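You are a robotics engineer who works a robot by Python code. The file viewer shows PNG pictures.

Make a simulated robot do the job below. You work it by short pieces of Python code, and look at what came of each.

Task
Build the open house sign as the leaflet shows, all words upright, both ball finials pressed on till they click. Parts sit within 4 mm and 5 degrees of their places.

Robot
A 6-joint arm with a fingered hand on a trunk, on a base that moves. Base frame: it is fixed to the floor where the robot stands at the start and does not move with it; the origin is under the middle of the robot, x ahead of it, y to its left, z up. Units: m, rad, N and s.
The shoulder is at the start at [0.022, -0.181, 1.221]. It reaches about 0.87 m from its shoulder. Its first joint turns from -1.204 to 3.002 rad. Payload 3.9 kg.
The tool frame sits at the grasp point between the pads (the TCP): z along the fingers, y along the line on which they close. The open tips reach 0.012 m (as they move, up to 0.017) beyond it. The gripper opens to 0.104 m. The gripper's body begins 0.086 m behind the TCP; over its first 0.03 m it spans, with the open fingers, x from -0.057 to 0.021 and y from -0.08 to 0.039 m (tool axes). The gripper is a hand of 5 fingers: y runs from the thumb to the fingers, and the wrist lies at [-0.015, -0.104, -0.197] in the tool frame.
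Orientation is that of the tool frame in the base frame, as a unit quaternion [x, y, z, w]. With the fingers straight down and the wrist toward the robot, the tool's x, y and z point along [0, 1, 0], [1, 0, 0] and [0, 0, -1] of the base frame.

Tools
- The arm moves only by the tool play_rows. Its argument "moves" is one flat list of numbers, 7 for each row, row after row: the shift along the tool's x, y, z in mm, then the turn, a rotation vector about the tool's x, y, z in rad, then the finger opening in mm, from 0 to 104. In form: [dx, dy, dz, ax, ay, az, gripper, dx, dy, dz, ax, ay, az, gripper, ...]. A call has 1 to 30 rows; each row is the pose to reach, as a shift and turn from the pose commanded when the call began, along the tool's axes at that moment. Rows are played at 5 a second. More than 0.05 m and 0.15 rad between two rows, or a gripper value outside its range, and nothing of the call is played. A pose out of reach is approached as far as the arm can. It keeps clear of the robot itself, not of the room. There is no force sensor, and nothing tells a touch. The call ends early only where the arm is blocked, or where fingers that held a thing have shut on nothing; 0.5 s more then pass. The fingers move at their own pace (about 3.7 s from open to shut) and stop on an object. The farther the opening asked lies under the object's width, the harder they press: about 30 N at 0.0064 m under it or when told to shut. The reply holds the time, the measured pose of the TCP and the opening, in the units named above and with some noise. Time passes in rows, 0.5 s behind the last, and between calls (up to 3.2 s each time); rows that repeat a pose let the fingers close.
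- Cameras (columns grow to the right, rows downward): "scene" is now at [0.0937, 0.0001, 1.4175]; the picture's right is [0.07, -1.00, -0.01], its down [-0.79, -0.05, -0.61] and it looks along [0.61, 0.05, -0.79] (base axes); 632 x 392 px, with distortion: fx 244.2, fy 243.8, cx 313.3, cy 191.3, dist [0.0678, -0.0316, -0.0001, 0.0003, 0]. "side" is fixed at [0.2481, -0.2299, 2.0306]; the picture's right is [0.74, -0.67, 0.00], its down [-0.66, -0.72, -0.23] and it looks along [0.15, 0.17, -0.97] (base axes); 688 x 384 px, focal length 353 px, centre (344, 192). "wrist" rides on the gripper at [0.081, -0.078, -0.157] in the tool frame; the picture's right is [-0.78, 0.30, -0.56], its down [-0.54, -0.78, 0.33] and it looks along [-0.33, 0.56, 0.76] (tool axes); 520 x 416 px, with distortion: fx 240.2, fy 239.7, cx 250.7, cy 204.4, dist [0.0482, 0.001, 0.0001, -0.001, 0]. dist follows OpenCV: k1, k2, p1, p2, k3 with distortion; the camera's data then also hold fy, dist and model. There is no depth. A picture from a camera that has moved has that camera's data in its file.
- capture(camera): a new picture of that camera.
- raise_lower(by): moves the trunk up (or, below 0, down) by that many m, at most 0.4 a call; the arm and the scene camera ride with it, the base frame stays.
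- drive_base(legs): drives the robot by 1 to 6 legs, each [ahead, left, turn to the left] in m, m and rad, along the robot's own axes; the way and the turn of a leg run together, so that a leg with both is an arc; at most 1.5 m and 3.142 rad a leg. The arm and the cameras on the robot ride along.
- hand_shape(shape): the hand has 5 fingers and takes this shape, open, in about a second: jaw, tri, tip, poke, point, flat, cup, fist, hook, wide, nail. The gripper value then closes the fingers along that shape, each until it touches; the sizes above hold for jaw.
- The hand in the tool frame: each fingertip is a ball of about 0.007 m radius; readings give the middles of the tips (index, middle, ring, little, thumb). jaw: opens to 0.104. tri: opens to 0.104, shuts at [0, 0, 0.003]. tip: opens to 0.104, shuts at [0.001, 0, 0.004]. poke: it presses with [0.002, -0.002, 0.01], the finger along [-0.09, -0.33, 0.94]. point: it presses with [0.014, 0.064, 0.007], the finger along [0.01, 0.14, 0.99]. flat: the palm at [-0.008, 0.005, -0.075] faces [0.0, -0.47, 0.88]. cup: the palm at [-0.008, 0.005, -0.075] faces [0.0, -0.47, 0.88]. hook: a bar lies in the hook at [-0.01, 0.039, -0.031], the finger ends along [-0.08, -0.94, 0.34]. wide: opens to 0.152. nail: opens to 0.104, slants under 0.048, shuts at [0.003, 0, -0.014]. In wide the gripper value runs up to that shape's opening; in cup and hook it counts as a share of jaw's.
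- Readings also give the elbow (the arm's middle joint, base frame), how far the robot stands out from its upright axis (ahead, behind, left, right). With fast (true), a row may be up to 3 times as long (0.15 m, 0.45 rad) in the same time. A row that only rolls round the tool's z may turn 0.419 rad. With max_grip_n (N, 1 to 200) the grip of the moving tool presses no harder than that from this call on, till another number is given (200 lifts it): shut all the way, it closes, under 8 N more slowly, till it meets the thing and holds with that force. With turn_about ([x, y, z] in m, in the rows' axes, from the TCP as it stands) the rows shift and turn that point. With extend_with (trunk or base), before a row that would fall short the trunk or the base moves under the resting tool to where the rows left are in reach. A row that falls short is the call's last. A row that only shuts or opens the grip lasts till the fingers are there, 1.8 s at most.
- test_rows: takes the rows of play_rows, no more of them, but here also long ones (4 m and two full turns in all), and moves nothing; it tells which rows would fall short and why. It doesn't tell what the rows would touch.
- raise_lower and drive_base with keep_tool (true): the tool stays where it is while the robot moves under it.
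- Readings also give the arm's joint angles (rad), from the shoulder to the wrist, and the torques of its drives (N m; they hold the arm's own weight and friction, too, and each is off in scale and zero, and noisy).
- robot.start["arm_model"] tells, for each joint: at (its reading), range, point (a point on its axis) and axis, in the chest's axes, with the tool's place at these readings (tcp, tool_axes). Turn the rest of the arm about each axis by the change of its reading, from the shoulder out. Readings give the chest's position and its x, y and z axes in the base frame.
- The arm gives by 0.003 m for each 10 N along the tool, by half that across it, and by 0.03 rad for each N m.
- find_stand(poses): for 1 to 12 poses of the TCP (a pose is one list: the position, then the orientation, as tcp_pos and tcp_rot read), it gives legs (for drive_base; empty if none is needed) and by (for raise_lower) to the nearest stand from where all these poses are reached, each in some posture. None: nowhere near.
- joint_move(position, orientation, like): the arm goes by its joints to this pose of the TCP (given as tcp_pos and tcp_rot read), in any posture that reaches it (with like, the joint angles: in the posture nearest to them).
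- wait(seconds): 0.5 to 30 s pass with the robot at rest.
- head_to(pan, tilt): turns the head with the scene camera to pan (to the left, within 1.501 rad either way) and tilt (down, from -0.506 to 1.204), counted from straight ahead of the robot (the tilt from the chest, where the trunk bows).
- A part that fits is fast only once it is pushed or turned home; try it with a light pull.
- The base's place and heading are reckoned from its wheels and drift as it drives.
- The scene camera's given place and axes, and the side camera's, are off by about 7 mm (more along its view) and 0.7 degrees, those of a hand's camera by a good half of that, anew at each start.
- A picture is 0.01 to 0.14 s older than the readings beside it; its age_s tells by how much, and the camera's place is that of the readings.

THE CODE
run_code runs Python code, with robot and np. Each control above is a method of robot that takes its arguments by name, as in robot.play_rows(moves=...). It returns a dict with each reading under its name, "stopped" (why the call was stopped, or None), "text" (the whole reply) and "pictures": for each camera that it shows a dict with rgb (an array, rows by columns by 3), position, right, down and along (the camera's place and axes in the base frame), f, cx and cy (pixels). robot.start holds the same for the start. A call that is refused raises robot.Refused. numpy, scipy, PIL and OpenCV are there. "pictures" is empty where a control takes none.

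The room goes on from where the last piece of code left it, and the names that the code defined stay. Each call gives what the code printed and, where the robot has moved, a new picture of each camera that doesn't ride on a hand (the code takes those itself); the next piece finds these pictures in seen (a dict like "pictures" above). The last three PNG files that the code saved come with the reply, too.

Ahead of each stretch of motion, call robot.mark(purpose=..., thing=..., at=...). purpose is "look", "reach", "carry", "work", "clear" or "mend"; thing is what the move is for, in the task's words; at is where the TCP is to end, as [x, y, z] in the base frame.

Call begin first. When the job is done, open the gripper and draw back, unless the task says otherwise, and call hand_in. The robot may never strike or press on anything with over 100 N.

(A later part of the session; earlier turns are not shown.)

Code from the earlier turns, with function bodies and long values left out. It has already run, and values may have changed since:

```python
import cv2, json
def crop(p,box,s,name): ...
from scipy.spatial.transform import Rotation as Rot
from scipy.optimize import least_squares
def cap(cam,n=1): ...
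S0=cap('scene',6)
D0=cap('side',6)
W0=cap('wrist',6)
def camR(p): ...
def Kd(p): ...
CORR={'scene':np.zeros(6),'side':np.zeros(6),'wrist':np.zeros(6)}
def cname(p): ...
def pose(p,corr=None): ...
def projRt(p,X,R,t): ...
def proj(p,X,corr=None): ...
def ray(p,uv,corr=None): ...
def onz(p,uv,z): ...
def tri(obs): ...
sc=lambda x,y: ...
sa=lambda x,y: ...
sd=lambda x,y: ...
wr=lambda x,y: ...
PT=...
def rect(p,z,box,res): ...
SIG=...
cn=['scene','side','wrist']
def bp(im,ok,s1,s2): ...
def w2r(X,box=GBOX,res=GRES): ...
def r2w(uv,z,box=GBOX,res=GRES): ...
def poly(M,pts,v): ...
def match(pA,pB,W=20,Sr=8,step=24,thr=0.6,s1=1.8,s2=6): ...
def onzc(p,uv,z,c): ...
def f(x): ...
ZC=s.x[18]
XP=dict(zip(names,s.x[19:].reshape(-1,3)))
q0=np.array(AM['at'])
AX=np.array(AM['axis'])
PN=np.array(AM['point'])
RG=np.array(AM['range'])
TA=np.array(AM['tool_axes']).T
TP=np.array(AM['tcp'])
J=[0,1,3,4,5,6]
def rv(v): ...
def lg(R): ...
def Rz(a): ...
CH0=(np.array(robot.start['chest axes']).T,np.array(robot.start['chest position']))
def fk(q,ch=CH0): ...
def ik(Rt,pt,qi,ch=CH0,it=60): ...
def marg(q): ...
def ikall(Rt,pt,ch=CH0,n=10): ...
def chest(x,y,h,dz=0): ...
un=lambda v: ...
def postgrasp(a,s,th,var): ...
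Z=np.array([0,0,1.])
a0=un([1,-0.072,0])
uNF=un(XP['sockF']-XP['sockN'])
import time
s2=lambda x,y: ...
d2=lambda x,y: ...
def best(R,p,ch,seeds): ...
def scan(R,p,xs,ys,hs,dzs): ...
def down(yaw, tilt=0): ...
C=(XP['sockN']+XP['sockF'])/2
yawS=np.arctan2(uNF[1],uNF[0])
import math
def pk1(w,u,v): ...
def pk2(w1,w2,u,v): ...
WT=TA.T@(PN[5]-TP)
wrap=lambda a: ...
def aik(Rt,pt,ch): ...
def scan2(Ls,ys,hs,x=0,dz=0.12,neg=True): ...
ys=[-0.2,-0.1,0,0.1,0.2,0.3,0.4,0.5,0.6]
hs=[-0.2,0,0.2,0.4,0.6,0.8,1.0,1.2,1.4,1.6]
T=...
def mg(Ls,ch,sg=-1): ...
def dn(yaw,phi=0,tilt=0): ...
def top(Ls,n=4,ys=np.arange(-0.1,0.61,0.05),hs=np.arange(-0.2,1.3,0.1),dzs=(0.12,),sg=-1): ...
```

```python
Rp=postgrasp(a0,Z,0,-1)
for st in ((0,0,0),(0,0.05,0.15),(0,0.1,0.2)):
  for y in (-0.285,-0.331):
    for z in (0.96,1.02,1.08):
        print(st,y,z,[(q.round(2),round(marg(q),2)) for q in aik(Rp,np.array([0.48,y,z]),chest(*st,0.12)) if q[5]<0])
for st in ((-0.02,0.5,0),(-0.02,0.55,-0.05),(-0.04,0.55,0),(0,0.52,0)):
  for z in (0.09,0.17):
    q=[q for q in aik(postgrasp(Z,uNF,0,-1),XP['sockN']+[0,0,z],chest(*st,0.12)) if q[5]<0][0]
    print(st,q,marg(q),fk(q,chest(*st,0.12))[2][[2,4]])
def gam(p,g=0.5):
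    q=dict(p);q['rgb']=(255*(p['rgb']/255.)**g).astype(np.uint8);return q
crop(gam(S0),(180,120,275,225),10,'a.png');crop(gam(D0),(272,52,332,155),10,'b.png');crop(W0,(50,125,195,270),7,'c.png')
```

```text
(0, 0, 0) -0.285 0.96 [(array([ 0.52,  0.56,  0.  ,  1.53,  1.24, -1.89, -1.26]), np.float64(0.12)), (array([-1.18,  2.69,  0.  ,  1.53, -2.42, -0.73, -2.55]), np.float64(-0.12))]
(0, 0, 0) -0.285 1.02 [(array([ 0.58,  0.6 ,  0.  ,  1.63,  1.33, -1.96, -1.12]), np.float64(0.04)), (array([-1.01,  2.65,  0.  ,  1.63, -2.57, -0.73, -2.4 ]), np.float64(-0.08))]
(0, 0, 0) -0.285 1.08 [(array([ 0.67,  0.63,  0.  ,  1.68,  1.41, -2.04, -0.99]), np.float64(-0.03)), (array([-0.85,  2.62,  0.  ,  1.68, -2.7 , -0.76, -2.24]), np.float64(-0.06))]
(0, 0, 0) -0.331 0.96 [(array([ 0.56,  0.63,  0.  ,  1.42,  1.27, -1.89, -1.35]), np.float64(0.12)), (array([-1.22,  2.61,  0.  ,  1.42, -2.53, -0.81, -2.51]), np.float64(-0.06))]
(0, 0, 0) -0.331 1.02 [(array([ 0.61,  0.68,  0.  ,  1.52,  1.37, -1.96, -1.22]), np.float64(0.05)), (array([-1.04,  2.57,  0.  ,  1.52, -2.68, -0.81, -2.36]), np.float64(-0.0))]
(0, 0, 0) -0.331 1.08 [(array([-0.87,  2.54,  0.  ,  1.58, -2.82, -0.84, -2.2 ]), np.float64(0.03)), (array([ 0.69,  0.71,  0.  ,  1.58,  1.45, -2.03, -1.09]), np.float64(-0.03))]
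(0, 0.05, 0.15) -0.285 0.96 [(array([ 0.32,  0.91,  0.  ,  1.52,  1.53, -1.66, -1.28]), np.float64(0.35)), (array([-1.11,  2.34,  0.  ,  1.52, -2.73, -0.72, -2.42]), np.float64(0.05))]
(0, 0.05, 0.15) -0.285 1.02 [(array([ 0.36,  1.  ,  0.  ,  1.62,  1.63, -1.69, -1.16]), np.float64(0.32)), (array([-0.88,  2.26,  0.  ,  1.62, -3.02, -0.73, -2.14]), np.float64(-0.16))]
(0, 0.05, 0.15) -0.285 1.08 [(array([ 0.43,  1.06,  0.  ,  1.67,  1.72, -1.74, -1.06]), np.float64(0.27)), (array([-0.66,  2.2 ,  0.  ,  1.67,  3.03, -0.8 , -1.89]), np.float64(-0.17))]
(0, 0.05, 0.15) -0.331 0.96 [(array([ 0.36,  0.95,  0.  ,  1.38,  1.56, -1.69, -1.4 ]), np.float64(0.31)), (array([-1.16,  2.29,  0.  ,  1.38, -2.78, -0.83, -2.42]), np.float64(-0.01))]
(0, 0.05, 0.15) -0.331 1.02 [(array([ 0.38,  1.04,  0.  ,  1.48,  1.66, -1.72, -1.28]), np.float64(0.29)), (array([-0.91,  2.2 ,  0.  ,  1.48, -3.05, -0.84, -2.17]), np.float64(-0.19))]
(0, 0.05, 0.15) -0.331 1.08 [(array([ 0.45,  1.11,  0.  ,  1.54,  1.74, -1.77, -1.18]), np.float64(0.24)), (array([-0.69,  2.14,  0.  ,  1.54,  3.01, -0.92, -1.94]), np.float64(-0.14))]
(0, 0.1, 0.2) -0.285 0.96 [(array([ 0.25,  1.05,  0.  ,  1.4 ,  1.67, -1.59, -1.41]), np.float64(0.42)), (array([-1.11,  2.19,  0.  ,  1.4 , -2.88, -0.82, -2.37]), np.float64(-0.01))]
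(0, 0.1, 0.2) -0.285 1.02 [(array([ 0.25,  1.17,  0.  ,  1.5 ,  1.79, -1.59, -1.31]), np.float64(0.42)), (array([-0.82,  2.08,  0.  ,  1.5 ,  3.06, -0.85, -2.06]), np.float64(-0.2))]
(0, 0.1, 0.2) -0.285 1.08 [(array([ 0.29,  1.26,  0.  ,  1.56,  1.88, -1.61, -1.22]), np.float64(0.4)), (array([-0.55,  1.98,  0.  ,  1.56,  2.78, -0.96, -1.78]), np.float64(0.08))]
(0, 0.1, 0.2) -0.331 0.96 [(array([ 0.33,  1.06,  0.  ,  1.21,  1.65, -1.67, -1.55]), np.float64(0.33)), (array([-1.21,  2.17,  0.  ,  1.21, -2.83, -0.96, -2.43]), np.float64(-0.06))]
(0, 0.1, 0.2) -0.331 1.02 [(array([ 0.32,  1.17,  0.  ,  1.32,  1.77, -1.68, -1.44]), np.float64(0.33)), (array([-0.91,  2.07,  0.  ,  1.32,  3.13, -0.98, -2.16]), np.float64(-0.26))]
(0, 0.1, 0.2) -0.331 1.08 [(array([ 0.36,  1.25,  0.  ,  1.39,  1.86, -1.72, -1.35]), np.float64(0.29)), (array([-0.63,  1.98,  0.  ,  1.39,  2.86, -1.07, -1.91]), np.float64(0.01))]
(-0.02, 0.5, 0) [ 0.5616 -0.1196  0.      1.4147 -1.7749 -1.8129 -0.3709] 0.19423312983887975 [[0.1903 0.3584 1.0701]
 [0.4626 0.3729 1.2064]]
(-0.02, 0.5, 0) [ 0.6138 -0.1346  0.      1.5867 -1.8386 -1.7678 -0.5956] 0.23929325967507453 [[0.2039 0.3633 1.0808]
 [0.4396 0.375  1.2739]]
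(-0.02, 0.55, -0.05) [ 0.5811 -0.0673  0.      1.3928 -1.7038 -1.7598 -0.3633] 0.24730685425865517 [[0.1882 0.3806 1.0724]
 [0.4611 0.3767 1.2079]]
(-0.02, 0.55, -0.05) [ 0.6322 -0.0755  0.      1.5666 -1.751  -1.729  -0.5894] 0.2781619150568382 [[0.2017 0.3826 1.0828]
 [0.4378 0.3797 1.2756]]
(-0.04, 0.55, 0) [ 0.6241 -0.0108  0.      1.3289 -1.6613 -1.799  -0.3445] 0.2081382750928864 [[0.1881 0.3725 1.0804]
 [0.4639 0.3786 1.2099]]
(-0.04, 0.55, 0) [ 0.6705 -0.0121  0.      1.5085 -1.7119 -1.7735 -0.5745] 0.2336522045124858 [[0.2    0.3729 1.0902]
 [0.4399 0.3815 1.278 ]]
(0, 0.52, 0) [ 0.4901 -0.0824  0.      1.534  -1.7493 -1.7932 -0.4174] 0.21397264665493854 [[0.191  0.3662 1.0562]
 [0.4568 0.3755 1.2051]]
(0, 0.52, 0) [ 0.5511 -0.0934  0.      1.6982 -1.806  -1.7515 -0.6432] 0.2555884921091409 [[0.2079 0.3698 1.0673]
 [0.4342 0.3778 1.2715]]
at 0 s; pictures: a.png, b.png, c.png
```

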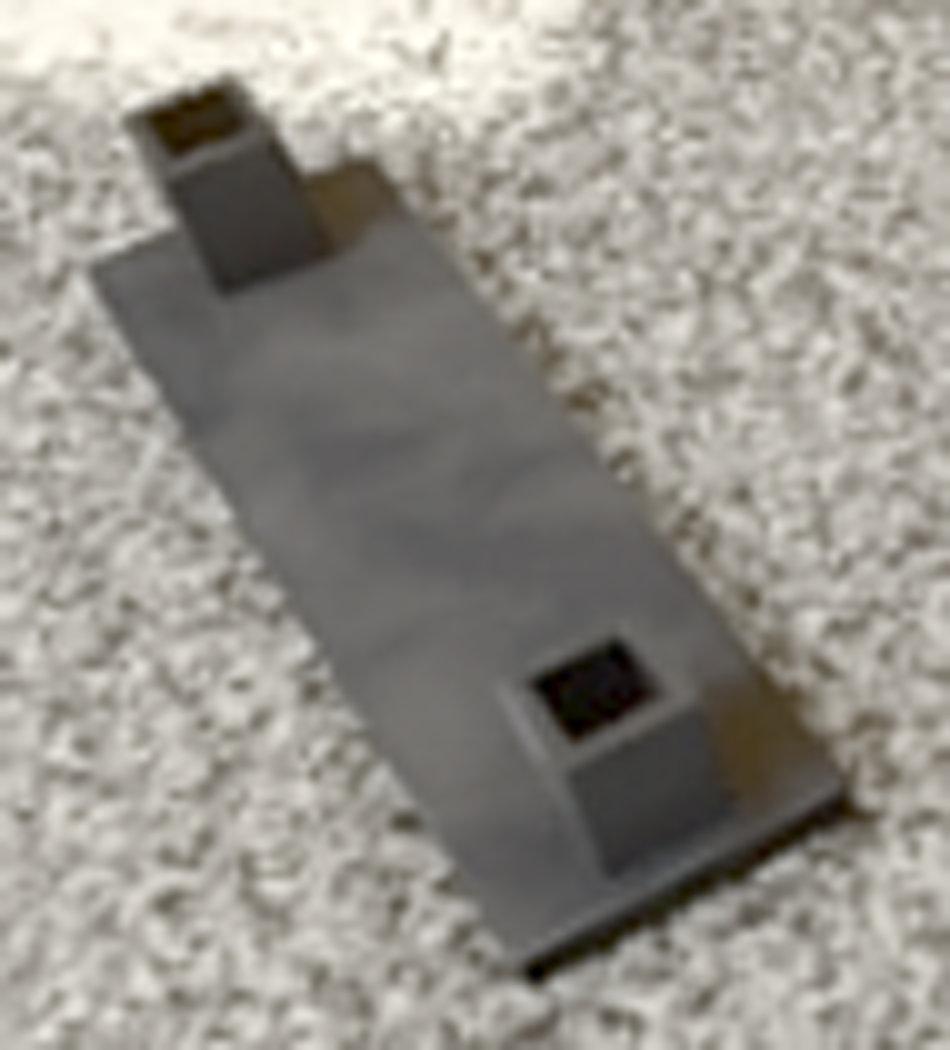

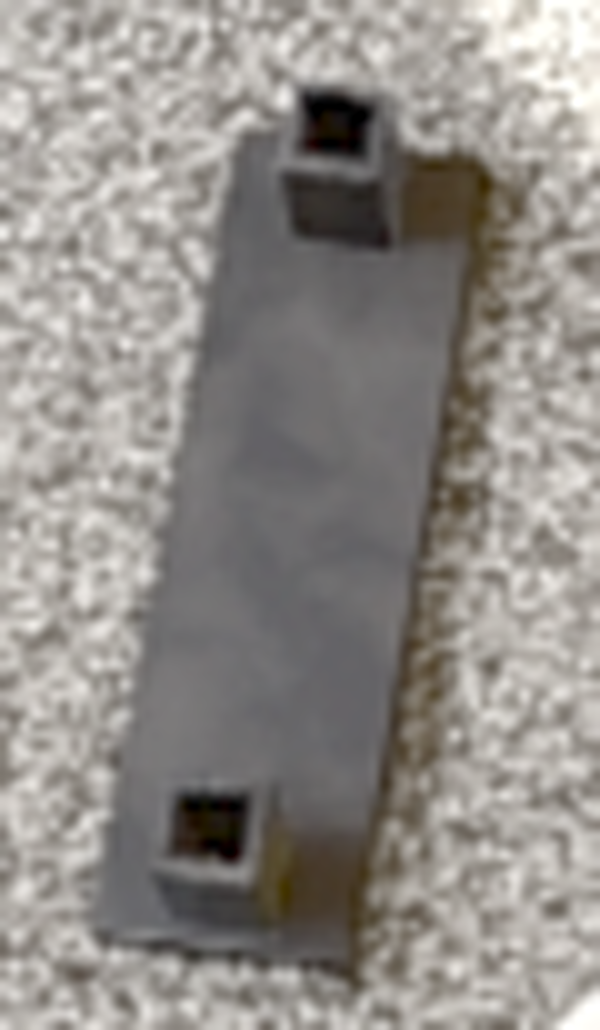

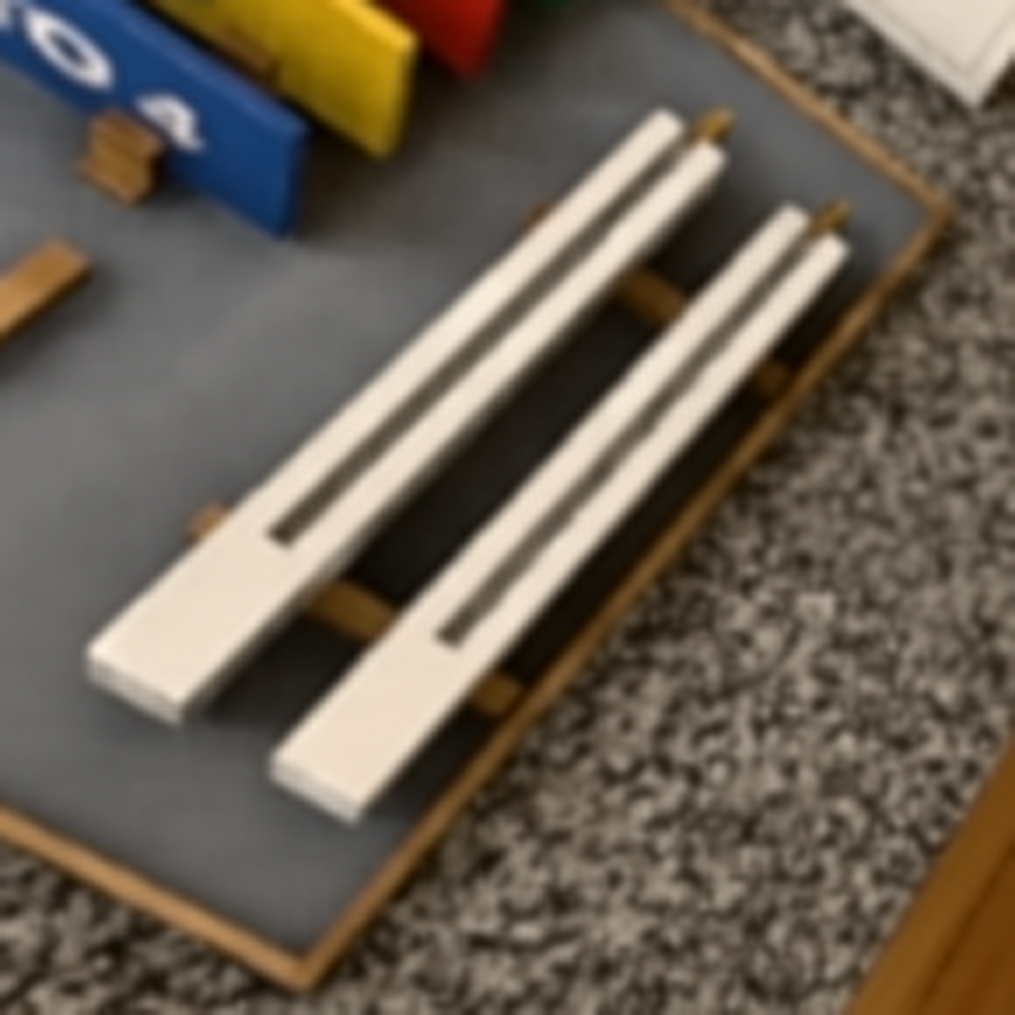

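```python
def skew(a): return np.array([[0,-a[2],a[1]],[a[2],0,-a[0]],[-a[1],a[0],0]])
KS={i:(skew(AX[i]),skew(AX[i])@skew(AX[i])) for i in J}
def fkv(Q):
    n=len(Q);R=np.tile(np.eye(3),(n,1,1));t=np.zeros((n,3));pts=[];axs=[]
    for i in J:
        pts.append(R@PN[i]+t);axs.append(R@AX[i]);a=(Q[:,i]-q0[i])[:,None,None]
        R=R@(np.eye(3)+np.sin(a)*KS[i][0]+(1-np.cos(a))*KS[i][1]); t=pts[-1]-R@PN[i]
    return R@TA,R@TP+t,np.stack(pts,1),np.stack(axs,1)
def ikv(Rt,pt,Q,it=30):
    Q=Q.copy()
    for k in range(it+1):
        R,p,pts,axs=fkv(Q);E=Rt@R.transpose(0,2,1)
        w=np.stack([E[:,2,1]-E[:,1,2],E[:,0,2]-E[:,2,0],E[:,1,0]-E[:,0,1]],1)/2;sn=np.linalg.norm(w,axis=1)+1e-12
        w*=(np.arctan2(sn,(np.trace(E,axis1=1,axis2=2)-1)/2)/sn)[:,None]
        e=np.c_[pt-p,0.25*w]
        if k==it: break
        Jm=np.concatenate([np.cross(axs,p[:,None]-pts),0.25*axs],2)
        d=np.linalg.solve(Jm@Jm.transpose(0,2,1)+1e-4*np.eye(6),Jm@e[...,None])[...,0]
        d*=np.minimum(1,0.6/(np.abs(d).max(1)+1e-9))[:,None];Q[:,J]+=d;Q=np.clip(Q,RG[:,0],RG[:,1])
    return Q,np.linalg.norm(e,axis=1)
SEEDS=np.array([[0.4,b,0,1.5,c,d,0] for b in (0.2,1.1,2.0) for c in (-1.7,0,1.7) for d in (-1.2,1.2)],float)
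def solve(R,p,chs,sg=0):
    S=SEEDS[SEEDS[:,5]*sg>=0];m=len(S)
    Rt=np.repeat([c[0].T@R for c in chs],m,0);pt=np.repeat([c[0].T@(np.array(p)-c[1]) for c in chs],m,0)
    Q,e=ikv(Rt,pt,np.tile(S,(len(chs),1)),22)
    M=np.minimum(np.minimum(Q-RG[:,0],RG[:,1]-Q)[:,J].min(1),Q[:,3]-0.45);M[(e>1e-3)|(Q[:,5]*sg<0)]=-9
    M=M.reshape(-1,m);Q=Q.reshape(-1,m,7);i=M.argmax(1);ar=np.arange(len(chs))
    return M[ar,i],Q[ar,i]
def scan3(Ls,ys,hs,x=0,dz=0.12,sg=0,show=True):
    chs=[chest(x,y,h,dz) for y in ys for h in hs]
    rs=[solve(R,p,chs,sg) for R,p in Ls];M=np.min([r[0] for r in rs],0);i=M.argmax();M=M.reshape(len(ys),-1)
    if show:
        print('     h ',*['%5.2f'%h for h in hs])
        for y,m in zip(ys,M):
            if m.max()>0: print('y %5.2f'%y,*['   - ' if v<0 else '%5.2f'%v for v in m])
        print(rs[0][1][i].round(2),rs[-1][1][i].round(2))
    return M
ys=[0,0.1,0.2,0.3,0.4,0.5,0.6];hs=[-0.2,0,0.2,0.4,0.6,0.8,1.0,1.2]
t0=time.time()
for ph in (0.5,0.8):
    print('place-51',ph);scan3([(dn(yawS-np.pi/2,ph),[C[0],C[1],z]) for z in (1.25,1.05)],ys,hs,sg=-1)
    print('pick',ph);scan3([(dn(-0.07,ph),[x,-0.11,z]) for x,z in ((0.477,1.08),(0.6,0.99),(0.6,1.08))],ys,hs,sg=-1)
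for ph in (-0.0,-0.5):
    print('place129',ph);scan3([(dn(yawS+np.pi/2,ph),[C[0],C[1],z]) for z in (1.25,1.05)],ys,hs,sg=-1)
    print('pick',ph);scan3([(dn(-0.07,ph),[x,-0.11,z]) for x,z in ((0.477,1.08),(0.6,0.99),(0.6,1.08))],ys,hs,sg=-1)
for v in (1,-1):
    print('F',v);scan3([(postgrasp(Z,-uNF,0,v),XP['sockF']+[0,0,z]) for z in (0.1,0.17)],ys,hs,sg=-1)
    print('pick',v);scan3([(postgrasp(a0,Z,0,v),[0.48,-0.31,z]) for z in (0.96,1.06)],ys,hs,sg=-1)
print('N');scan3([(postgrasp(Z,uNF,0,-1),XP['sockN']+[0,0,z]) for z in (0.1,0.17)],[0.4,0.45,0.5,0.55,0.6],[-0.2,-0.1,0,0.1,0.2],x=-0.02,sg=-1)
print(time.time()-t0)
```

```text
place-51 0.5
     h  -0.20  0.00  0.20  0.40  0.60  0.80  1.00  1.20
y  0.10    -     -     -     -     -   0.01    -     - 
y  0.30    -     -     -   0.01    -     -     -     - 
y  0.50    -     -   0.04    -     -     -     -     - 
y  0.60  0.02  0.25    -     -     -     -     -     - 
[-0.18  2.22  0.    2.26  0.93 -0.76  2.4 ] [ 0.22  0.37  0.    2.06  0.08 -1.48  1.16]
pick 0.5
     h  -0.20  0.00  0.20  0.40  0.60  0.80  1.00  1.20
y  0.00    -   0.22  0.17    -     -     -     -     - 
y  0.10  0.24  0.30    -     -     -     -     -     - 
y  0.20  0.41  0.43    -     -     -     -     -     - 
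y  0.30  0.36  0.62    -     -     -     -     -     - 
[ 0.01  1.32  0.    1.84  1.55 -0.83  0.41] [ 0.74  0.66  0.    1.29  1.04 -1.39  0.12]
place-51 0.8
     h  -0.20  0.00  0.20  0.40  0.60  0.80  1.00  1.20
y  0.00    -     -     -     -     -     -   0.09  0.01
y  0.10    -     -     -     -     -     -   0.08    - 
y  0.20    -     -     -     -     -   0.07    -     - 
y  0.40    -     -   0.08    -     -     -     -     - 
y  0.50  0.06  0.08    -     -     -     -     -     - 
y  0.60  0.22  0.21    -     -     -     -     -     - 
[ 0.71  0.16  0.    2.11  0.22 -1.79  1.1 ] [ 0.26  0.13  0.    1.97  0.17 -1.2   1.03]
pick 0.8
     h  -0.20  0.00  0.20  0.40  0.60  0.80  1.00  1.20
y  0.00  0.16  0.29  0.39    -     -     -     -     - 
y  0.10  0.46  0.36    -     -     -     -     -     - 
y  0.20  0.58  0.55    -     -     -     -     -     - 
y  0.30    -   0.33    -     -     -     -     -     - 
[ 0.42  0.54  0.    1.83  1.22 -1.36  0.44] [ 0.83  0.27  0.    1.24  0.99 -1.41  0.18]
place129 -0.0
     h  -0.20  0.00  0.20  0.40  0.60  0.80  1.00  1.20
y  0.00    -     -     -     -     -     -     -   0.12
y  0.10    -     -     -     -     -     -   0.06    - 
y  0.40    -     -     -     -   0.00    -     -     - 
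[ 0.81  1.05  0.    1.81  1.72 -1.89 -0.49] [ 0.27  1.04  0.    1.82  1.56 -1.46 -0.77]
pick -0.0
     h  -0.20  0.00  0.20  0.40  0.60  0.80  1.00  1.20
y  0.00    -     -   0.11  0.02    -     -     -     - 
y  0.10    -   0.14  0.13    -     -     -     -     - 
y  0.20  0.20  0.35    -     -     -     -     -     - 
y  0.30  0.31  0.48    -     -     -     -     -     - 
y  0.40  0.24  0.59    -     -     -     -     -     - 
[ 0.12  1.23  0.    1.79  1.06 -1.09  0.31] [ 0.84  0.62  0.    1.18  0.58 -1.39 -0.17]
place129 -0.5
     h  -0.20  0.00  0.20  0.40  0.60  0.80  1.00  1.20
y  0.00    -     -     -     -     -     -   0.19    - 
y  0.10    -     -     -     -     -   0.19    -     - 
y  0.20    -     -     -     -   0.18    -     -     - 
y  0.30    -     -     -   0.11    -     -     -     - 
y  0.40    -     -     -   0.41    -     -     -     - 
[ 0.63  1.25  0.    1.98  2.07 -1.6  -1.33] [ 0.1   1.16  0.    1.98  1.84 -1.28 -1.67]
pick -0.5
     h  -0.20  0.00  0.20  0.40  0.60  0.80  1.00  1.20
y  0.00    -     -     -   0.11  0.03    -     -     - 
y  0.10    -     -   0.21  0.07    -     -     -     - 
y  0.20  0.04  0.33  0.18    -     -     -     -     - 
y  0.30  0.35  0.34    -     -     -     -     -     - 
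y  0.40  0.46  0.56    -     -     -     -     -     - 
y  0.50    -   0.36    -     -     -     -     -     - 
[ 0.25  0.8   0.    1.9   0.28 -1.45  0.06] [ 0.74  0.44  0.    1.32 -0.   -1.32 -0.26]
F 1
     h  -0.20  0.00  0.20  0.40  0.60  0.80  1.00  1.20
y  0.20    -     -     -     -   0.03  0.03    -     - 
y  0.30    -     -     -   0.11  0.08    -   0.09    - 
y  0.40    -     -   0.12  0.17    -     -     -     - 
y  0.50    -   0.22  0.53  0.03    -     -     -     - 
y  0.60  0.32  0.58  0.24    -     -     -     -     - 
[ 0.16  0.17  0.    1.75  0.21 -0.29  1.55] [ 0.22  0.2   0.    1.9   0.16 -0.49  1.63]
pick 1
     h  -0.20  0.00  0.20  0.40  0.60  0.80  1.00  1.20
y  0.00  0.10    -     -     -     -     -     -     - 
y  0.10  0.12    -   0.11    -     -     -     -     - 
y  0.20  0.22  0.07  0.21    -     -     -     -     - 
y  0.30  0.23  0.28  0.45    -     -     -     -     - 
y  0.40    -     -   0.19    -     -     -     -     - 
[ 0.22  0.91  0.    1.25  0.25 -1.56  1.6 ] [-0.53  1.78  0.    1.55  1.14 -1.26  2.11]
F -1
     h  -0.20  0.00  0.20  0.40  0.60  0.80  1.00  1.20
y  0.00    -     -     -   0.07  0.29  0.57  0.58  0.28
y  0.10    -     -   0.03  0.27  0.56  0.49  0.50    - 
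y  0.20    -   0.04  0.28  0.47  0.48    -     -     - 
y  0.30  0.07  0.29  0.38  0.38    -     -     -     - 
y  0.40  0.19  0.27  0.28  0.07    -     -     -     - 
y  0.50  0.11  0.18  0.11    -     -     -     -     - 
y  0.60    -   0.03    -     -     -     -     -     - 
[ 0.18  0.48  0.    1.83  1.04 -0.42 -2.07] [ 0.24  0.52  0.    1.94  0.85 -0.52 -1.79]
pick -1
     h  -0.20  0.00  0.20  0.40  0.60  0.80  1.00  1.20
y  0.00    -     -   0.45    -     -     -     -     - 
y  0.10    -   0.03  0.37    -     -     -     -     - 
y  0.20    -     -   0.06    -     -     -     -     - 
[ 0.21  0.92  0.    1.63  1.54 -1.54 -1.19] [ 0.27  1.13  0.    1.76  1.75 -1.56 -1.03]
N
     h  -0.20 -0.10  0.00  0.10  0.20
y  0.45    -   0.05  0.05  0.02    - 
y  0.50  0.05  0.14  0.12  0.07  0.02
y  0.55  0.14  0.21  0.17  0.12  0.05
y  0.60  0.24  0.26  0.22  0.16  0.08
[ 0.66 -0.06  0.    0.92 -1.61 -1.75  0.04] [ 0.7  -0.06  0.    1.08 -1.65 -1.74 -0.17]
0.6032779216766357
at 0 s; pictures: none, as the robot has not moved
```

```python
ST={'r':robot.start,'g':104.0}
def cur(r=None):
    r=r or ST['r']; return Rot.from_quat(r['tcp_rot']).as_matrix(),np.array(r['tcp_pos'],float)
def curch(r=None):
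    r=r or ST['r']; return np.array(r['chest axes']).T,np.array(r['chest position'])
def curq(): return np.array(ST['r']['joint angles'],float)
def rep(r,full=False):
    ST['r']=r
    if full: print(r['text'])
    else: print('t',r['clock'],'stop',r['stopped'],'tcp',r['tcp_pos'],'w',r['grip_width'],'q',r['joint angles'],'tq',r['joint torques'],'base',r['robot x, y, heading'])
    return r
def path(way,vmax=0.035,wmax=0.12,blend=2,ease=True,start=None,nmin=1):
    # way: list of (R,p,g); a smooth run of poses from the present one
    R0,p0=start or cur(); W=[(R0,p0,ST['g'])]+[(R,np.array(p,float),g) for R,p,g in way]
    L=[max(np.linalg.norm(b[1]-a[1])/vmax,np.linalg.norm(lg(a[0].T@b[0]))/wmax,abs(b[2]-a[2])/5.5,1e-3) for a,b in zip(W,W[1:])]
    S=np.r_[0,np.cumsum(L)]
    def at(s):
        i=min(np.searchsorted(S,s,'right')-1,len(L)-1);f=(s-S[i])/L[i];a,b=W[i],W[i+1]
        return a[0]@rv(f*lg(a[0].T@b[0])),a[1]+f*(b[1]-a[1]),a[2]+f*(b[2]-a[2])
    n=max(nmin,int(np.ceil(S[-1]+(1.5 if ease and S[-1]>1 else 0))))
    w=np.ones(n)
    if ease and n>=3: w[0]=w[-1]=0.45
    if ease and n>=5: w[1]=w[-2]=0.8
    ss=np.cumsum(w)/w.sum()*S[-1];out=[]
    for s in ss:
        h=max(0,min(blend/2,s,S[-1]-s));smp=[at(min(S[-1],max(0,s+h*k))) for k in np.linspace(-1,1,7)]
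        out.append((Rot.from_matrix([x[0] for x in smp]).mean().as_matrix(),np.mean([x[1] for x in smp],0),smp[3][2]))
    return out
def rows(ps,ref):
    R0,p0=ref;m=[]
    for R,p,g in ps: m+=list(R0.T@(p-p0)*1000)+list(lg(R0.T@R))+[float(np.clip(g,0,104))]
    return [float(v) for v in m]
def follow(ps,q=None,ch=None,show=True):
    q=curq() if q is None else q;ch=ch or curch();o=[]
    for R,p,g in ps:
        qn,e=ik(R,p,q,ch);o.append((e,marg(qn),np.abs(qn-q).max()));q=qn
        if show: print(p.round(3),q.round(2),'e %.4f m %.2f dq %.2f'%o[-1])
    o=np.array(o);print('rows',len(ps),'max err %.4f min margin %.2f max dq %.2f'%(o[:,0].max(),o[:,1].min(),o[:,2].max()),q.round(2));return q
Rpre=rv([0,-0.2,0])@Rp; ppre=np.array([0.455,-0.29,1.07])
R0,p0=cur()
ps=path([(Rpre,ppre,38)],start=(R0,p0+[0,0,0.12]))
qpre=follow(ps,ch=chest(0,0,0,0.12))
print(solve(Rpre,ppre,[chest(0,0,0,0.12)],-1))
for z in (0.96,1.0,1.04): print(solve(Rp,[0.4625,-0.282,z],[chest(0,0,0,0.12)],-1))
```

```text
[ 0.295 -0.438  1.432] [ 1.08  1.64  0.    2.04  1.84 -1.88  0.46] e 0.0060 m 0.13 dq 0.23
[ 0.305 -0.429  1.41 ] [ 0.88  1.85  0.    2.09  1.94 -1.58  0.37] e 0.0261 m 0.43 dq 0.30
[ 0.317 -0.418  1.382] [ 0.83  1.82  0.    2.14  1.92 -1.51  0.32] e 0.0435 m 0.37 dq 0.07
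[ 0.329 -0.406  1.355] [ 0.77  1.76  0.    2.18  1.9  -1.47  0.25] e 0.0511 m 0.34 dq 0.07
[ 0.341 -0.395  1.327] [ 0.66  1.77  0.    2.2   1.9  -1.34  0.16] e 0.0560 m 0.31 dq 0.12
[ 0.354 -0.384  1.299] [ 0.55  1.77  0.    2.21  1.9  -1.25  0.05] e 0.0565 m 0.30 dq 0.11
[ 0.366 -0.372  1.271] [ 0.45  1.74  0.    2.21  1.9  -1.17 -0.09] e 0.0524 m 0.31 dq 0.13
[ 0.378 -0.361  1.244] [ 0.19  1.99  0.    2.19  2.01 -0.79 -0.24] e 0.0534 m 0.32 dq 0.39
[ 0.391 -0.35   1.216] [ 0.09  1.99  0.    2.18  2.06 -0.71 -0.42] e 0.0423 m 0.34 dq 0.18
[ 0.403 -0.338  1.188] [ 0.08  1.83  0.    2.14  2.07 -0.84 -0.63] e 0.0157 m 0.38 dq 0.21
[ 0.415 -0.327  1.16 ] [ 0.02  1.78  0.    2.13  2.09 -0.8  -0.8 ] e 0.0004 m 0.38 dq 0.17
[ 0.427 -0.316  1.132] [-0.38  2.33  0.    1.9   2.86 -0.57 -1.7 ] e 0.0669 m 0.00 dq 0.91
[ 0.44  -0.304  1.105] [-0.57  2.52  0.    1.71  2.86 -0.71 -2.05] e 0.1770 m 0.00 dq 0.35
[ 0.449 -0.295  1.082] [-0.69  2.57  0.    1.6   2.86 -0.79 -2.2 ] e 0.2112 m 0.00 dq 0.15
[ 0.455 -0.29   1.07 ] [-0.75  2.57  0.    1.54  2.86 -0.82 -2.27] e 0.2225 m 0.00 dq 0.07
rows 15 max err 0.2225 min margin 0.00 max dq 0.91 [-0.75  2.57  0.    1.54  2.86 -0.82 -2.27]
(array([0.2861]), array([[ 0.4195,  0.7534,  0.    ,  1.9452,  1.4468, -1.721 , -1.0365]]))
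(array([0.1345]), array([[ 0.458 ,  0.4747,  0.    ,  1.6169,  1.1628, -1.8726, -1.2167]]))
(array([0.0842]), array([[ 0.494 ,  0.5144,  0.    ,  1.6881,  1.2346, -1.9229, -1.1208]]))
(array([0.037]), array([[ 0.5437,  0.5513,  0.    ,  1.7415,  1.3087, -1.9701, -1.0282]]))
at 0 s; pictures: none, as the robot has not moved
```

```python
robot.mark(purpose='reach',thing='first post',at=[0.4625,-0.282,0.962])
rep(robot.raise_lower(by=0.125),True)
def snap(n=3):
    w=cap('wrist',n);s=cap('scene',1);d=cap('side',1)
    for p in (w,s,d): p['st']=ST['r'];p.pop('all')
    return w,s,d
W1,S1,D1=snap()
rep(robot.hand_shape(shape='tri'));print(ST['r']['fingertips'])
quat=lambda R:[float(v) for v in Rot.from_matrix(R).as_quat()]
fl=lambda p:[float(v) for v in p]
rep(robot.joint_move(position=fl(ppre),orientation=quat(Rpre),like=[0.42,0.75,0,1.945,1.447,-1.72,-1.04]),True)
W2,S2,D2=snap()
crop(W2,(0,0,520,416),2.5,'a.png')
```

```text
clock: 2.1
tcp_pos: [0.2904, -0.4445, 1.4492]
tcp_rot: [0.707, 0.707, 0.0, -0.001]
grip_width: 0.1036
shape: jaw
fingertips: [[0.0053, 0.0581, 0.0028], [-0.0111, 0.0596, 0.0045], [-0.0275, 0.0583, 0.0005], [-0.0431, 0.057, -0.0185], [-0.0008, -0.0587, 0.0021]]
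joint angles: [0.824, 1.929, 0.0, 2.014, 1.965, -1.585, 0.412]
joint torques: [3.32, 9.26, 0.94, -2.72, -0.93, 0.73, -0.01]
elbow: [-0.0559, -0.4919, 1.4485]
trunk travel left (down, up): [-0.451, 0.006]
robot x, y, heading: [-0.0002, 0.0001, 0.001]
stands out: [0.366, 0.285, 0.284, 0.573]
chest position: [-0.0304, -0.006, 1.3474]
chest axes: [[1.0, 0.0001, 0.0], [-0.0001, 1.0, 0.0044], [0.0, -0.0044, 1.0]]
head pan, tilt: [0.07, 0.866]
t 3.0 stop None tcp [0.2898, -0.4443, 1.449] w 0.1022 q [0.824, 1.932, 0.0, 2.012, 1.967, -1.583, 0.41] tq [2.75, 9.41, 0.97, -3.08, -1.02, 0.69, -0.1] base [-0.0002, 0.0001, 0.001]
[[0.0084, 0.0582, 0.0035], [-0.0089, 0.0595, 0.0042], [-0.025, -0.0072, -0.052], [-0.0363, -0.0089, -0.0568], [-0.0008, -0.0587, 0.0021]]
clock: 6.9
tcp_pos: [0.4557, -0.2899, 1.07]
tcp_rot: [0.036, 0.994, 0.005, 0.101]
grip_width: 0.1022
shape: tri
fingertips: [[0.0084, 0.0582, 0.0035], [-0.0089, 0.0595, 0.0042], [-0.0254, -0.0075, -0.055], [-0.0357, -0.0089, -0.0614], [-0.0009, -0.06, 0.002]]
joint angles: [0.407, 0.691, 0.0, 1.906, 1.393, -1.759, -1.061]
joint torques: [12.72, 8.46, 0.92, 4.33, -0.04, 0.44, -0.03]
elbow: [0.1382, -0.3906, 1.1276]
trunk travel left (down, up): [-0.451, 0.006]
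robot x, y, heading: [-0.0002, 0.0001, 0.001]
stands out: [0.503, 0.285, 0.284, 0.469]
chest position: [-0.0283, -0.0052, 1.3469]
chest axes: [[1.0, 0.0, -0.0011], [0.0, 1.0, 0.0033], [0.0011, -0.0033, 1.0]]
head pan, tilt: [0.07, 0.866]
at 7 s; pictures: scene, side, a.png
```

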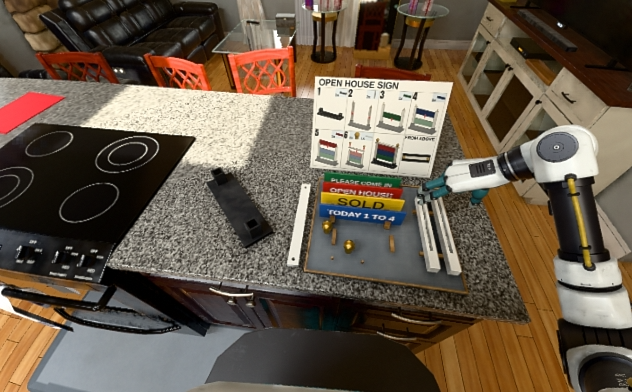

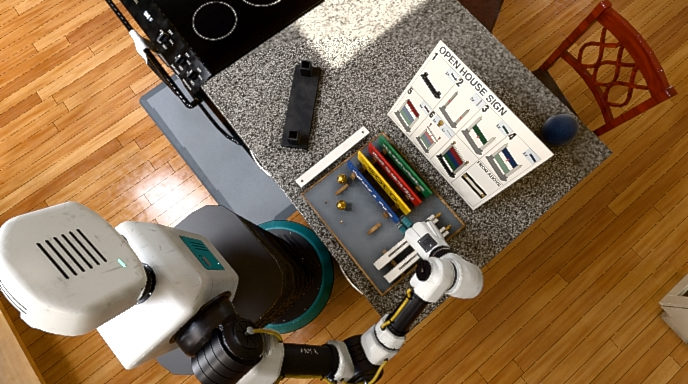

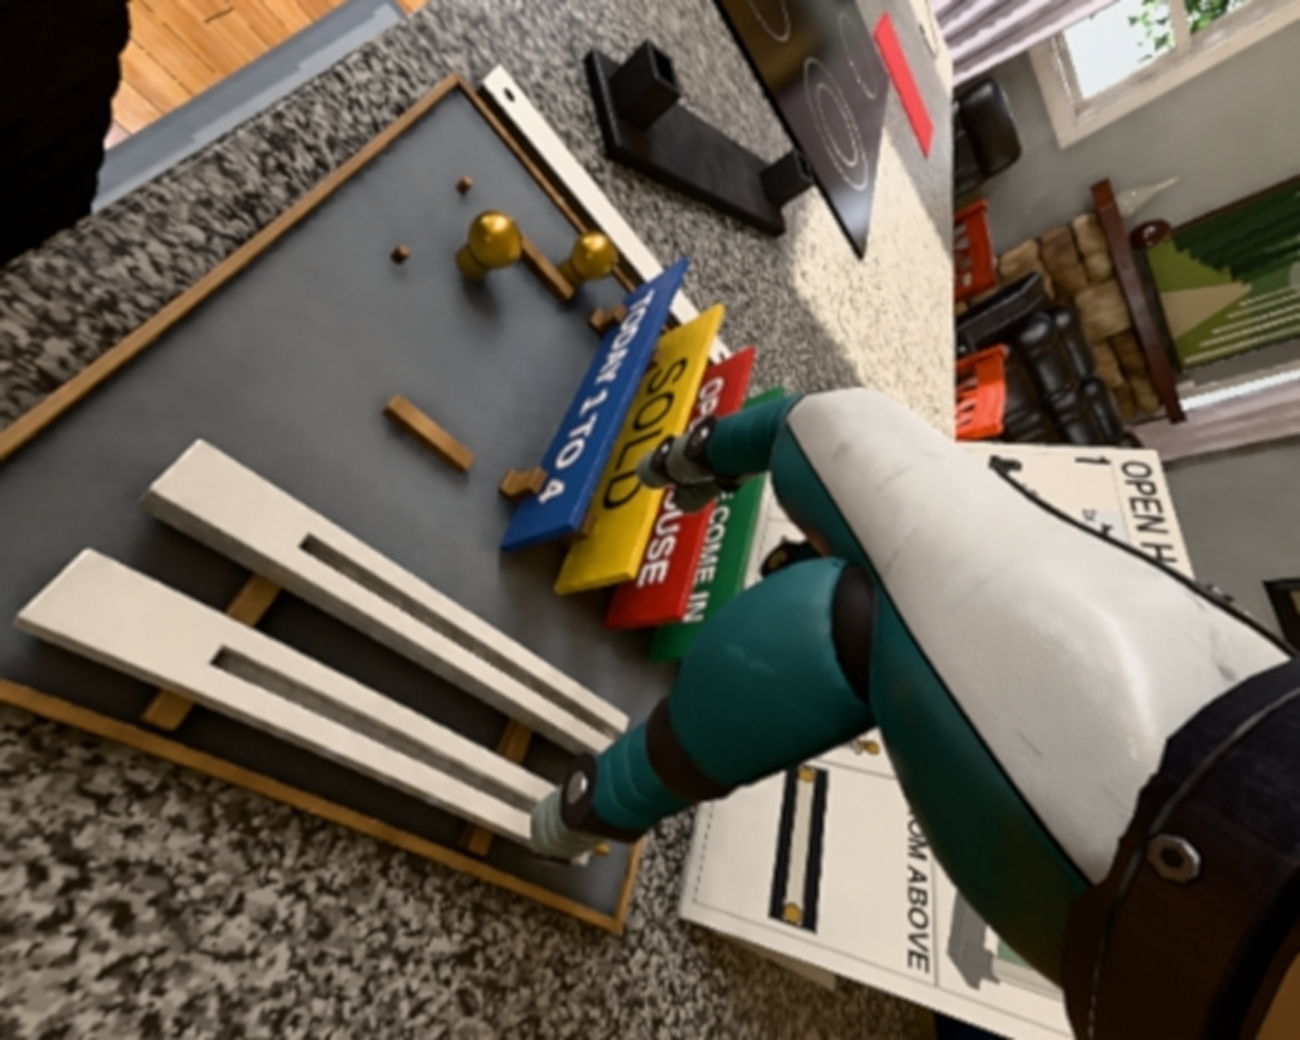

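```python
for p,r in ((W0,robot.start),(W1,W1['st']),(W2,W2['st'])):
    R,t=cur(r);print(R.T@(p['position']-t),lg(R.T@camR(p)))
def coarse(p,ref,Sr=25,thr=0.55):
    ua,ub,o=match(ref,p,Sr=Sr,thr=thr)
    X=onz(ref,ua,ZC);R,t=pose(p)
    f=lambda x:np.r_[((projRt(p,X,R@rv(x[3:]),t+x[:3])-ub)/0.2).ravel(),x[:3]/0.01,x[3:]/0.01]
    s=least_squares(f,np.zeros(6),loss='soft_l1',x_scale=0.01)
    s=least_squares(f,s.x,loss='cauchy',f_scale=2,x_scale=0.01)
    p['fit']=(R@rv(s.x[3:]),t+s.x[:3]);print(cname(p),len(X),s.x,np.median(np.abs(s.fun))*0.2)
for p in (W1,W2,S1):
    coarse(p,D0);coarse(p,D0,8)
PICS=[D0,S0,W0,W1,W2,S1]
MM=[]
def addm(A,B,**k):
    ua,ub,o=match(A,B,Sr=5,thr=0.7,**k)
    if len(o): MM.append((A,B,ua,ub))
    return len(o)
for i,A in enumerate(PICS):
    print([addm(A,B,step=30) for B in PICS[i+1:]])
w2=lambda x,y:(W2,np.array([x/2.5,y/2.5]))
PT['railh_n'].append(w2(509,94));PT['fin2'].append(w2(495,239));PT['fin1'].append(w2(593,255));PT['p1bl'].append(w2(199,438));PT['p1br'].append(w2(147,488));PT['p2bl'].append(w2(86,546));PT['p2br'].append(w2(14,619));PT['lfTL'].append(w2(1158,450))
def bundle(PICS,usePT=True):
    global ZC,XP
    n=len(PICS);ids={id(p):i for i,p in enumerate(PICS)};P0=[pose(p) for p in PICS]
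    stands=sorted({p.get('stand',0) for p in PICS}-{0})
    def nrm(p,uv):
        K,d=Kd(p);v=cv2.undistortPointsIter(uv.reshape(-1,1,2),K,d,None,None,(3,50,1e-9)).reshape(-1,2);return np.c_[v,np.ones(len(v))]
    MN=[(ids[id(A)],ids[id(B)],nrm(A,ua),nrm(B,ub)) for A,B,ua,ub in MM if id(A) in ids and id(B) in ids]
    o=19+3*len(stands)
    def poses(x): return [(R@rv(x[o+6*i+3:o+6*i+6]),t+x[o+6*i:o+6*i+3]) for i,(R,t) in enumerate(P0)]
    def f(x,det=False):
        c={k:x[6*i:6*i+6] for i,k in enumerate(cn)};z=x[18];r=[c[k]/SIG[k] for k in cn];Ps=poses(x)
        for p,(R,t) in zip(PICS,Ps):
            Rn,tn=pose(p,c[cname(p)])
            if p.get('stand',0):
                e=x[19+3*stands.index(p['stand']):][:3];Rn=Rz(e[2])@Rn;tn=Rz(e[2])@tn+[e[0],e[1],0]
            r+=[(t-tn)/0.0005,lg(R@Rn.T)/0.0015]
            if det: print(cname(p),(t-tn)*1000,lg(R@Rn.T)*1000)
        r.append(x[19:o]/0.03)
        for i,j,a,b in MN:
            va=a@Ps[i][0].T;vb=b@Ps[j][0].T
            d=(Ps[i][1]+va*((z-Ps[i][1][2])/va[:,2:]))-(Ps[j][1]+vb*((z-Ps[j][1][2])/vb[:,2:]))
            r.append(d[:,:2].ravel()/0.0004)
        return np.concatenate(r)
    s=least_squares(f,np.r_[np.concatenate([CORR[k] for k in cn]),ZC,np.zeros(o-19+6*n)],x_scale=0.01,loss='soft_l1',f_scale=2)
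    for i,k in enumerate(cn): CORR[k]=s.x[6*i:6*i+6]
    ZC=s.x[18]
    for p,ps in zip(PICS,poses(s.x)): p['fit']=ps
    f(s.x,True);print(CORR,ZC,s.x[19:o],s.cost,len(s.fun),np.sqrt(np.diag(np.linalg.inv(s.jac.T@s.jac)))[:19])
bundle(PICS)
for k,o in PT.items():
    XP[k],e=tri(o);print(k,XP[k],e.round(1))
```

```text
[ 0.0817 -0.079  -0.1571] [-0.6727  0.6729  2.5039]
[ 0.0815 -0.0787 -0.1574] [-0.6735  0.6744  2.5071]
[ 0.0821 -0.0785 -0.1584] [-0.6737  0.672   2.5042]
wrist 53 [-0.0014  0.0008 -0.004   0.0007  0.0007 -0.0012] 0.028348632408529795
wrist 61 [ 0.0014  0.0004  0.0015 -0.0022 -0.001  -0.0006] 0.0299931523324517
wrist 111 [-0.0008  0.0015  0.0059 -0.0007 -0.0006 -0.0009] 0.05768718851163612
wrist 125 [-0.0001 -0.0002 -0.0001  0.      0.0003 -0.0001] 0.06109796194037642
scene 383 [ 0.0008 -0.0005 -0.0024  0.0001 -0.0004  0.0003] 0.0355696580458158
scene 407 [-0.     -0.      0.0001 -0.     -0.     -0.    ] 0.03317415242918287
[262, 40, 41, 37, 254]
[39, 40, 48, 267]
[36, 4, 36]
[4, 39]
[54]
[]
side [ 0.0609  0.0059 -0.0206] [ 0.1078  0.1191 -0.1274]
scene [-0.2603  0.1685  0.1315] [-0.0533 -0.0519 -0.0722]
wrist [ 0.1292 -0.2031  0.1203] [-0.0614 -0.3229 -0.5694]
wrist [-0.0213  0.2643 -0.697 ] [-0.3056  1.0655  0.4117]
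wrist [-0.084  -0.0937  0.5548] [0.6474 0.4082 0.3921]
scene [ 0.1705 -0.1365 -0.144 ] [ 0.2048 -0.0851 -0.0778]
{'scene': array([-0.0025,  0.007 , -0.0089,  0.0044, -0.0003,  0.0064]), 'side': array([ 0.0028, -0.0027,  0.0066, -0.    , -0.0037,  0.0048]), 'wrist': array([ 0.    , -0.0011, -0.0021,  0.0008, -0.0012, -0.0003])} 0.9225407728324714 [] 519.819659246533 2456 [0.0011 0.0018 0.0024 0.0011 0.0024 0.0029 0.0009 0.001  0.003  0.0016 0.0017 0.0036 0.0017 0.0008 0.0022 0.0023 0.0014 0.0026 0.003 ]
railh_n [0.3469 0.0793 0.9346] [ 0.   0.2 -0.   0.1  0.2  0. ]
railh_f [0.6049 0.0689 0.9336] [ 0.1  0.  -0.1 -0.1]
trayNL [0.318  0.0458 0.9353] [-0.  -0.   0.   0.1]
trayNR [ 0.2906 -0.3457  0.9354] [-0.   0.1 -0.4  0.3  0.2 -0.3]
trayFR [ 0.6223 -0.3697  0.9368] [-0.1 -0.4  0.1 -0.1 -0.2  0.5]
trayFL [0.652  0.0237 0.9312] [-0.3 -0.1  0.1  0.3]
lfTL [0.8584 0.0505 1.1879] [ 0.1 -0.2 -0.1 -0.  -0.1  0. ]
lfTR [ 0.8305 -0.3663  1.187 ] [-0.4 -0.1 -0.3  0.2  0.6  0. ]
lfBR [ 0.6808 -0.3553  0.9266] [-0.1 -0.2 -0.1 -0.   0.1  0.2]
lfBL [0.711  0.0615 0.9257] [-0.1 -0.   0.   0. ]
fin1 [ 0.4404 -0.008   0.9592] [-0.1  0.4 -0.1  0.3  0.4  0.1]
fin2 [ 0.3824 -0.0681  0.9593] [-0.1  0.2 -0.   0.3  0.2  0. ]
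sockN [0.4204 0.1991 0.9816] [ 0.2  0.1 -0.2 -0.3]
sockF [0.6135 0.357  0.9852] [ 0.1  0.  -0.1 -0.1]
peg1 [ 0.5894 -0.2919  0.95  ] [ 0.1  0.  -0.2 -0.2  0.1  0.1]
peg2 [ 0.5858 -0.3395  0.9508] [ 0.1  0.   0.1 -0.1 -0.1  0. ]
p1bl [ 0.3346 -0.2617  0.9619] [ 1.1  0.8 -0.1 -0.9 -0.8  0.2  0.4  0.4]
p1br [ 0.3325 -0.2852  0.9633] [ 0.3  0.9 -0.  -0.4  1.   1.6  0.8 -0.5]
p2bl [ 0.3306 -0.3094  0.9624] [ 0.6  1.  -0.  -0.3 -0.1 -0.3  0.2  0.1]
p2br [ 0.3294 -0.334   0.9618] [ 0.1  1.   0.3  0.4  1.1 -0.   0.2 -0.5]
blueTL [0.4895 0.0159 0.9952] [ 0.3  0.1 -0.2 -0.4]
blueTR [ 0.4729 -0.2215  0.9989] [ 0.5 -0.1  0.3 -1.3 -0.4  0.7]
yelTL [0.5329 0.0137 0.998 ] [ 0.   0.  -0.  -0.1]
yelTR [ 0.5172 -0.2247  0.997 ] [ 0.1  0.1 -0.3 -0.2  0.2 -0. ]
redTL [0.5768 0.0105 0.9959] [-0. -0.  0.  0.]
redTR [ 0.5585 -0.2272  0.9982] [ 0.2 -0.1 -0.3 -0.5  0.1  0.2]
grTL [0.6202 0.0074 0.9938] [-0. -0.  0.  0.]
grTR [ 0.6001 -0.2302  0.9994] [ 0.4 -0.4 -0.2 -0.9 -0.2  0.7]
baseNL [0.3777 0.2148 0.9379] [ 0.1  0.  -0.1 -0.1]
baseNR [0.4333 0.1511 0.9309] [-0.7 -0.2  0.6  0.8]
baseFL [0.6034 0.4037 0.9361] [-0.1 -0.   0.1  0.1]
baseFR [0.6607 0.3388 0.9332] [-0.1 -0.   0.1  0. ]
at 7 s; pictures: none, as the robot has not moved
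```

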